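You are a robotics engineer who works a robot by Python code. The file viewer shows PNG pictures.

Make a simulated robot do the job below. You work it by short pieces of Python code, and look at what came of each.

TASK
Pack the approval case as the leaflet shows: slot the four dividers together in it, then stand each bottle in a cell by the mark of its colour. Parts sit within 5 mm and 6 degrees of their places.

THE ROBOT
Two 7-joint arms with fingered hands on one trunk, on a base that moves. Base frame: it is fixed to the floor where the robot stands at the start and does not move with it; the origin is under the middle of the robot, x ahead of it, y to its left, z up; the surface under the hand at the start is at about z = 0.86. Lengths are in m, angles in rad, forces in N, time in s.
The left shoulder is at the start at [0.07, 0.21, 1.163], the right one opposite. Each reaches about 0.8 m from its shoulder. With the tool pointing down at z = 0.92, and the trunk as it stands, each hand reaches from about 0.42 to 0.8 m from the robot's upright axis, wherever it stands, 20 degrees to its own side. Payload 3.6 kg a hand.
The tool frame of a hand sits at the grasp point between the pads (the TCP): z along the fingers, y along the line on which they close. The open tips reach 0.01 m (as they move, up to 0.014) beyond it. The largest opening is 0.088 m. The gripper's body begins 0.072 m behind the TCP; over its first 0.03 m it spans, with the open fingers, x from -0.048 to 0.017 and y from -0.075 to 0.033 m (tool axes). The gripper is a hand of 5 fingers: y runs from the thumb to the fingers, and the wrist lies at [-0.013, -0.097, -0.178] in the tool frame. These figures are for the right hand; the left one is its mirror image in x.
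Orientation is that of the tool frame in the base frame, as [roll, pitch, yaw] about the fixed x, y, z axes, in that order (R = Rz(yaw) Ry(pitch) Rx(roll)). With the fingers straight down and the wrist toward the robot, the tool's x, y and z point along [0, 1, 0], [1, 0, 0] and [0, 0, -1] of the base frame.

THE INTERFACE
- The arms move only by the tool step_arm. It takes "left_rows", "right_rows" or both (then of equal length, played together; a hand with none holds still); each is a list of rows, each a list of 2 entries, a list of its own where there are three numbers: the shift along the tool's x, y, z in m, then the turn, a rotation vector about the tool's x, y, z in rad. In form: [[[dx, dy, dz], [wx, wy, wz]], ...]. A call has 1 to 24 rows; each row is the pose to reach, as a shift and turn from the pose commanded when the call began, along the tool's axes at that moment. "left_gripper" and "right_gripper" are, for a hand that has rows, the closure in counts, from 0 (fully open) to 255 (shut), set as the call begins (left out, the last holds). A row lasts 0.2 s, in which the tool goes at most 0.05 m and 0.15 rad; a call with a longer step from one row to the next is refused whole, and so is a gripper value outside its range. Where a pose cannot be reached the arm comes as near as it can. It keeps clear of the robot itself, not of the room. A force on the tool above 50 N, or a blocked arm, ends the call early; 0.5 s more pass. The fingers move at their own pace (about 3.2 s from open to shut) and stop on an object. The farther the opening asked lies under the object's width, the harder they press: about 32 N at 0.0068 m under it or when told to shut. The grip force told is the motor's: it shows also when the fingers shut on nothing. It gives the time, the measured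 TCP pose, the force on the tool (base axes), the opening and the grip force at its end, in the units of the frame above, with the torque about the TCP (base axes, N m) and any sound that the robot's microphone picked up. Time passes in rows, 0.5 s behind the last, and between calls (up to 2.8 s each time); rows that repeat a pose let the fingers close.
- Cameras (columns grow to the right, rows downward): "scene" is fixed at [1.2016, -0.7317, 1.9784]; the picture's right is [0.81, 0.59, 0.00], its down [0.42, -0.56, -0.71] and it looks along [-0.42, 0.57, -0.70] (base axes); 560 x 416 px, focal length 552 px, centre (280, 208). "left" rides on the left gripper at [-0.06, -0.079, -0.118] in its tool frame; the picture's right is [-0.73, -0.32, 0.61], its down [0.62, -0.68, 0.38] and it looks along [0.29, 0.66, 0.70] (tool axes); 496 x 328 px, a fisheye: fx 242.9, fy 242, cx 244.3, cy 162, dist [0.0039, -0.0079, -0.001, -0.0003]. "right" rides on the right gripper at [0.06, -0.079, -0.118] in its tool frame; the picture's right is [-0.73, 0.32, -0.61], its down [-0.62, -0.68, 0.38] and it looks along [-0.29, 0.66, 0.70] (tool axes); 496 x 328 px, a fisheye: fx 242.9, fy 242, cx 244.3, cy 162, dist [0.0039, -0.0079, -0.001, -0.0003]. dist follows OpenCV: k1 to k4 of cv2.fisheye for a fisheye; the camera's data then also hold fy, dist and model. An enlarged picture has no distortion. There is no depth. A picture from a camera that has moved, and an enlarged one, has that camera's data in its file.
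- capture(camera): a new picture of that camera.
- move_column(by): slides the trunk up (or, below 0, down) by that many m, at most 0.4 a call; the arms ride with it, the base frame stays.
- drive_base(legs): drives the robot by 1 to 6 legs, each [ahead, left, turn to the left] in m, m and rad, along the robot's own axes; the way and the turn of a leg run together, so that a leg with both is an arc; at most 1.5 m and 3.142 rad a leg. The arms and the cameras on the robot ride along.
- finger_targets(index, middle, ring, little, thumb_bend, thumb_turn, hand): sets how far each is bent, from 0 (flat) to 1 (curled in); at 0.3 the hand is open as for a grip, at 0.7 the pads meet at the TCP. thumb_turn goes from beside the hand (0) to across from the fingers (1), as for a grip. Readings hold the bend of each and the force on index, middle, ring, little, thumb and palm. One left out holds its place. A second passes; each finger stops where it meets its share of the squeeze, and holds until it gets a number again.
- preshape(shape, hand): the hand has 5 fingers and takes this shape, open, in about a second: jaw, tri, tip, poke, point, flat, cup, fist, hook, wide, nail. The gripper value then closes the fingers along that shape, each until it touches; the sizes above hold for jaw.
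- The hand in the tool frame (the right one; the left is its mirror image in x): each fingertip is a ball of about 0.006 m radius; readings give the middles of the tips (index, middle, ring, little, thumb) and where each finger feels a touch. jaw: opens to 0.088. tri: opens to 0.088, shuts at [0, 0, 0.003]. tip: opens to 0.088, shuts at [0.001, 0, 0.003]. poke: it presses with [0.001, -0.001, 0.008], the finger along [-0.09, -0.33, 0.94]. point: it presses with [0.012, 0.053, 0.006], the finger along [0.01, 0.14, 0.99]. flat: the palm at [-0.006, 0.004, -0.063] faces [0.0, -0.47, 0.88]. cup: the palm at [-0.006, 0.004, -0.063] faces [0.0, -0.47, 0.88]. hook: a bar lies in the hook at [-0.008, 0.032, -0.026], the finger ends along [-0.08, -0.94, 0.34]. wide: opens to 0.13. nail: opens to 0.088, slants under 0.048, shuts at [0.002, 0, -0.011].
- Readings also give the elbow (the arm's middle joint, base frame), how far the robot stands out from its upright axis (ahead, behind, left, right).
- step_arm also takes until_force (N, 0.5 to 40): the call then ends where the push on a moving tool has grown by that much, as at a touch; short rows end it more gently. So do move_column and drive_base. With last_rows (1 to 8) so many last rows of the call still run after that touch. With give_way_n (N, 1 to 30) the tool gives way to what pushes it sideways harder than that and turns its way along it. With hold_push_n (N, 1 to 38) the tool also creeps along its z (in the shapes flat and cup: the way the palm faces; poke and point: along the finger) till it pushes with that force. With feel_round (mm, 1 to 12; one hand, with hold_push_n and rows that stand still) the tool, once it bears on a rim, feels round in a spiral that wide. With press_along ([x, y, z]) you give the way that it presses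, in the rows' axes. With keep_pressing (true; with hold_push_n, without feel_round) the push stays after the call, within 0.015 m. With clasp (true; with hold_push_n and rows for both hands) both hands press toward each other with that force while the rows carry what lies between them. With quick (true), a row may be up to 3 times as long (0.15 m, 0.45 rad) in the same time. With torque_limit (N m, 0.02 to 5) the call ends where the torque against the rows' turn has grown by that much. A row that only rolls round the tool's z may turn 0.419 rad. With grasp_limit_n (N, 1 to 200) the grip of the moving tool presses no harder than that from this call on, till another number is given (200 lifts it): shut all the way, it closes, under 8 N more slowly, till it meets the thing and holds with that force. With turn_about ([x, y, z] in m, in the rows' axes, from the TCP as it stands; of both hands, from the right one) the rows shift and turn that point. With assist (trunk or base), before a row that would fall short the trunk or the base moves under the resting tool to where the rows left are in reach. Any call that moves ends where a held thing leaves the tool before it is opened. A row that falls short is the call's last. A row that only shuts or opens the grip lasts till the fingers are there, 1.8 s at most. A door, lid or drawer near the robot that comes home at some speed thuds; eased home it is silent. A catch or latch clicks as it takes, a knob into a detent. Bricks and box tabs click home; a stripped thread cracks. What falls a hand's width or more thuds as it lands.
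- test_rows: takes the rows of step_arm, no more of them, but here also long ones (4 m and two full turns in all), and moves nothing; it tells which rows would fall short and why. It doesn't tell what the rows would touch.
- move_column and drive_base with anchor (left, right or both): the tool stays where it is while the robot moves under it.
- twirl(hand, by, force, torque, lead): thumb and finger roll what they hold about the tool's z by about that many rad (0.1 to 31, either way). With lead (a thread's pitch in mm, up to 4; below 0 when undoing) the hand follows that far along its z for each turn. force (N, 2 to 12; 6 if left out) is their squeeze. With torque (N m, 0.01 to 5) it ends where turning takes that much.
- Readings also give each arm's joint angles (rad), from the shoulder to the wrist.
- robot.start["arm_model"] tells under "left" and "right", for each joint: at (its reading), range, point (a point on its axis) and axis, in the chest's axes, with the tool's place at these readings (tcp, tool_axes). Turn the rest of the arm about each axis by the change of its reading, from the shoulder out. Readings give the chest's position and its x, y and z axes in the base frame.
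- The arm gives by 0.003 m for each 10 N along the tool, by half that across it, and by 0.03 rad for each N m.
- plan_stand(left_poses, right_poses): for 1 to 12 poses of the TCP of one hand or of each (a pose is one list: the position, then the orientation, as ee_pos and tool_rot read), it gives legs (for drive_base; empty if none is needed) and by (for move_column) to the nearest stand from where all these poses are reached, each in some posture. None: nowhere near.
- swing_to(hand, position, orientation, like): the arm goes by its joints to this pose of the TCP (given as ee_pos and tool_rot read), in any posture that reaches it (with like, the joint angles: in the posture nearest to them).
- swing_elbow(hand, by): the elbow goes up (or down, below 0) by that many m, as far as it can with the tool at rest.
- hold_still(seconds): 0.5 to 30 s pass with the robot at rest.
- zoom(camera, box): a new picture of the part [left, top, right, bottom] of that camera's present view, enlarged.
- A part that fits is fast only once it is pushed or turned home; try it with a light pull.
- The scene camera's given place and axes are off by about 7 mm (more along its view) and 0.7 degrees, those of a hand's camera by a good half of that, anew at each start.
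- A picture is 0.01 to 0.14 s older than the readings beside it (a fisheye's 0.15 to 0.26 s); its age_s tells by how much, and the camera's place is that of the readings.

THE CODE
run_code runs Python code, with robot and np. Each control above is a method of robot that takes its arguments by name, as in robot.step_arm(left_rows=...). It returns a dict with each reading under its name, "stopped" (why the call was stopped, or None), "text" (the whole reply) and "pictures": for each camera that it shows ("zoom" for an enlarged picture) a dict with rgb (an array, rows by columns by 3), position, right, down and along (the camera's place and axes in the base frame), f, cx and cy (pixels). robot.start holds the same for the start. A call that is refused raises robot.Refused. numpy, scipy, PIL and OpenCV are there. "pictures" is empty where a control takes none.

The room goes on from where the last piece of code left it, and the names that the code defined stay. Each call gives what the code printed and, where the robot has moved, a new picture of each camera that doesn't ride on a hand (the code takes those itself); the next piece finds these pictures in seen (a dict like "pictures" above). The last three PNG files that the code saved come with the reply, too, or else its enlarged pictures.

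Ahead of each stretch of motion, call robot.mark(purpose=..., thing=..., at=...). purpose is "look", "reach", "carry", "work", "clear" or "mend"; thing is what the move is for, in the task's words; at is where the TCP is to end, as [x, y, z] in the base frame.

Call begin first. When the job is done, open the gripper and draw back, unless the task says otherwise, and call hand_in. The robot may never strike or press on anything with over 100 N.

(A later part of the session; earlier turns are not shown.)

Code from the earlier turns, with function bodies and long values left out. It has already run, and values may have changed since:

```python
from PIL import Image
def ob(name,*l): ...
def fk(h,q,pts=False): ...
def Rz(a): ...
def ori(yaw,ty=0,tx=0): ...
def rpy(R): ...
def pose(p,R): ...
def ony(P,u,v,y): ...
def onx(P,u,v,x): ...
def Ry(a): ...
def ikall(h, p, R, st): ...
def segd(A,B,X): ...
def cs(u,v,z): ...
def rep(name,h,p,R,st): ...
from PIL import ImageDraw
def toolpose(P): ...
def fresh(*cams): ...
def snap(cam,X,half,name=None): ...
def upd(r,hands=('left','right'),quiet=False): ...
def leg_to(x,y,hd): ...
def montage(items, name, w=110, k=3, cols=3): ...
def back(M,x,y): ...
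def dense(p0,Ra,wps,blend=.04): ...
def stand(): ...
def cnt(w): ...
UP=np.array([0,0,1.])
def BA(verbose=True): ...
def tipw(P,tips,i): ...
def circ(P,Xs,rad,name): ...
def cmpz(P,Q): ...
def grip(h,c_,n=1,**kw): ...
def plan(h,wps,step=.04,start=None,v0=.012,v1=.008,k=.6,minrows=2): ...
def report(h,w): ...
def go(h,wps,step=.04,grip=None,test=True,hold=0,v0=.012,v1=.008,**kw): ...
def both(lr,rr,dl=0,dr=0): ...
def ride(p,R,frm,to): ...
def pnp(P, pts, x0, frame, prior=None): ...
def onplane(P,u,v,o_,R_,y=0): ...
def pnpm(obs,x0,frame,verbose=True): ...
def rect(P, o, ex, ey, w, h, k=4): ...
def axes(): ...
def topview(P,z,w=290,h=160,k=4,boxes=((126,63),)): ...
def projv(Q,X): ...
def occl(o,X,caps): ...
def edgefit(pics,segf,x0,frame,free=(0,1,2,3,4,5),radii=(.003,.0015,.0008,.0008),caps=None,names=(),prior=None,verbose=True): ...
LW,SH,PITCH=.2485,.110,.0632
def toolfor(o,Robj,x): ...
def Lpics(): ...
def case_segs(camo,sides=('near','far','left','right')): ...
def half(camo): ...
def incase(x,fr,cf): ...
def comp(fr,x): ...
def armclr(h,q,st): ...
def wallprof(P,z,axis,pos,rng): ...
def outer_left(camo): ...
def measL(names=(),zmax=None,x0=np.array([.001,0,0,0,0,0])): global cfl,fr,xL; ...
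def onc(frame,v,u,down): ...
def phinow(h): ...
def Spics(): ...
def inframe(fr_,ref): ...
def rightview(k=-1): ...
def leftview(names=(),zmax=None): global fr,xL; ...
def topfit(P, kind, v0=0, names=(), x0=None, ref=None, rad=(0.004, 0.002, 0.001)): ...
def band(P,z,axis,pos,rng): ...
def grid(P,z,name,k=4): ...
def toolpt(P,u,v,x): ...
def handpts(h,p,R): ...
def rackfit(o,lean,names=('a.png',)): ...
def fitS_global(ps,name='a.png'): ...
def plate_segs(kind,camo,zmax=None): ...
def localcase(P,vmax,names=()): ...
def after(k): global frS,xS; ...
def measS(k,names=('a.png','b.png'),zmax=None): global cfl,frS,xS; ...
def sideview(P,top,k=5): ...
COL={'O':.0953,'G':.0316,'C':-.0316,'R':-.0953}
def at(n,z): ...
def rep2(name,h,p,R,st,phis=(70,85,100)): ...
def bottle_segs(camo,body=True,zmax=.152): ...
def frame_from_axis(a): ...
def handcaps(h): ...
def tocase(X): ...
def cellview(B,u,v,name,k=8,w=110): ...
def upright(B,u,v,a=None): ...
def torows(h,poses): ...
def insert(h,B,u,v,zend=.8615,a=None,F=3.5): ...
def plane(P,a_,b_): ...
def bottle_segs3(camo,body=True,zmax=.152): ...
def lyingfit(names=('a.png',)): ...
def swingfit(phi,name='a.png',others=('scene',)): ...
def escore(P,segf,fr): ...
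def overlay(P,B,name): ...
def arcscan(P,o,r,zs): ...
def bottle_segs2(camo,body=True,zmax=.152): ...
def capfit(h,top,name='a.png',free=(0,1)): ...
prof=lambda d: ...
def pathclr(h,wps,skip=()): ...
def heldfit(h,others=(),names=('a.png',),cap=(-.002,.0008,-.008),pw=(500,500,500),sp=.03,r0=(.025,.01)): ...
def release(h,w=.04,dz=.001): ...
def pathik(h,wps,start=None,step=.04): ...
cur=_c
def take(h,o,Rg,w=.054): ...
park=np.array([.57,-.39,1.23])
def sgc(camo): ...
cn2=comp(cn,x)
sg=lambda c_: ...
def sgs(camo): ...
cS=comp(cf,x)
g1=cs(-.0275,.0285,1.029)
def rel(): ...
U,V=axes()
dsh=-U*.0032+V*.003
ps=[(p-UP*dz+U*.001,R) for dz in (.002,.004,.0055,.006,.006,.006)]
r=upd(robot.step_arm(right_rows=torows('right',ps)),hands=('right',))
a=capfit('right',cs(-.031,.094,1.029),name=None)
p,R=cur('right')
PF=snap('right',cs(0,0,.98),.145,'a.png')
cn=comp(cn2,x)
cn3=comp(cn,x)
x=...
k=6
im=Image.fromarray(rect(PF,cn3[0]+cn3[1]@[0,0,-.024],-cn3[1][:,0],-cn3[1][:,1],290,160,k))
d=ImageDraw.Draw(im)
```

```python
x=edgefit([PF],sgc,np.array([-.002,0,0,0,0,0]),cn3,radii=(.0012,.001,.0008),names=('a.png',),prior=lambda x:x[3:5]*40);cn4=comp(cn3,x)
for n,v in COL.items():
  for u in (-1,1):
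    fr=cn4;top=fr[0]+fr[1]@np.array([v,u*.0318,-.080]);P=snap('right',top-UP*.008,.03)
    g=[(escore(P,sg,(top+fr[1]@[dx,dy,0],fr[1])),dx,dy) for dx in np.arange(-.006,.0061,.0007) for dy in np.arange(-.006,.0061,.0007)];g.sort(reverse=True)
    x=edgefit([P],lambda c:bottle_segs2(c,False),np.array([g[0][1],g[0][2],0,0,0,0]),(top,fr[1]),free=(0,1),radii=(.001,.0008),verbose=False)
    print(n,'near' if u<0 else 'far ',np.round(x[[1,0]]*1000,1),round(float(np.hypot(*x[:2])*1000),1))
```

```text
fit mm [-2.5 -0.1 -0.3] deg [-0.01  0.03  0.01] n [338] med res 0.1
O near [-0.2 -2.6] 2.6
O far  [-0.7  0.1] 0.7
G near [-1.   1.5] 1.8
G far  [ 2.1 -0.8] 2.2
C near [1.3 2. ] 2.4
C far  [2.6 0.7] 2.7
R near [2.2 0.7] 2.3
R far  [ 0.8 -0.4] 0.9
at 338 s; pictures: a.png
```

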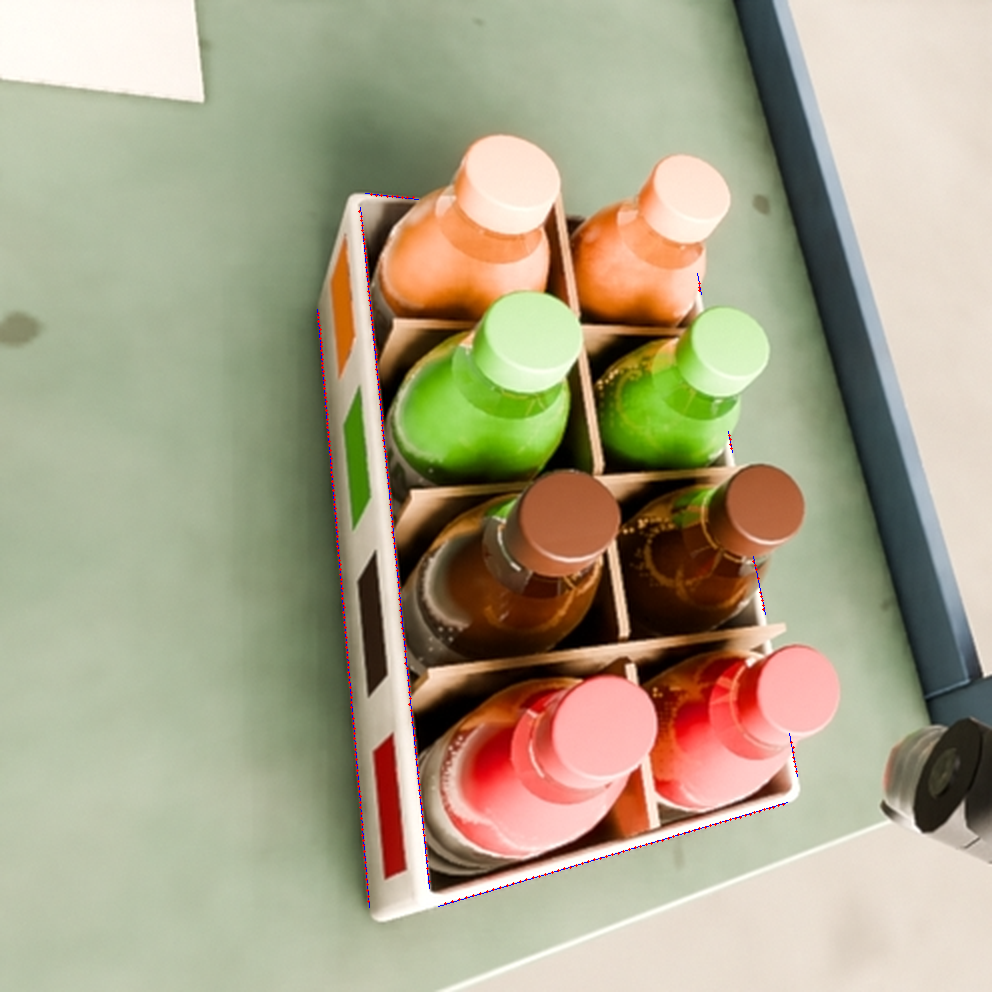

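Request:
hand_in()

```text
Handed in.
```

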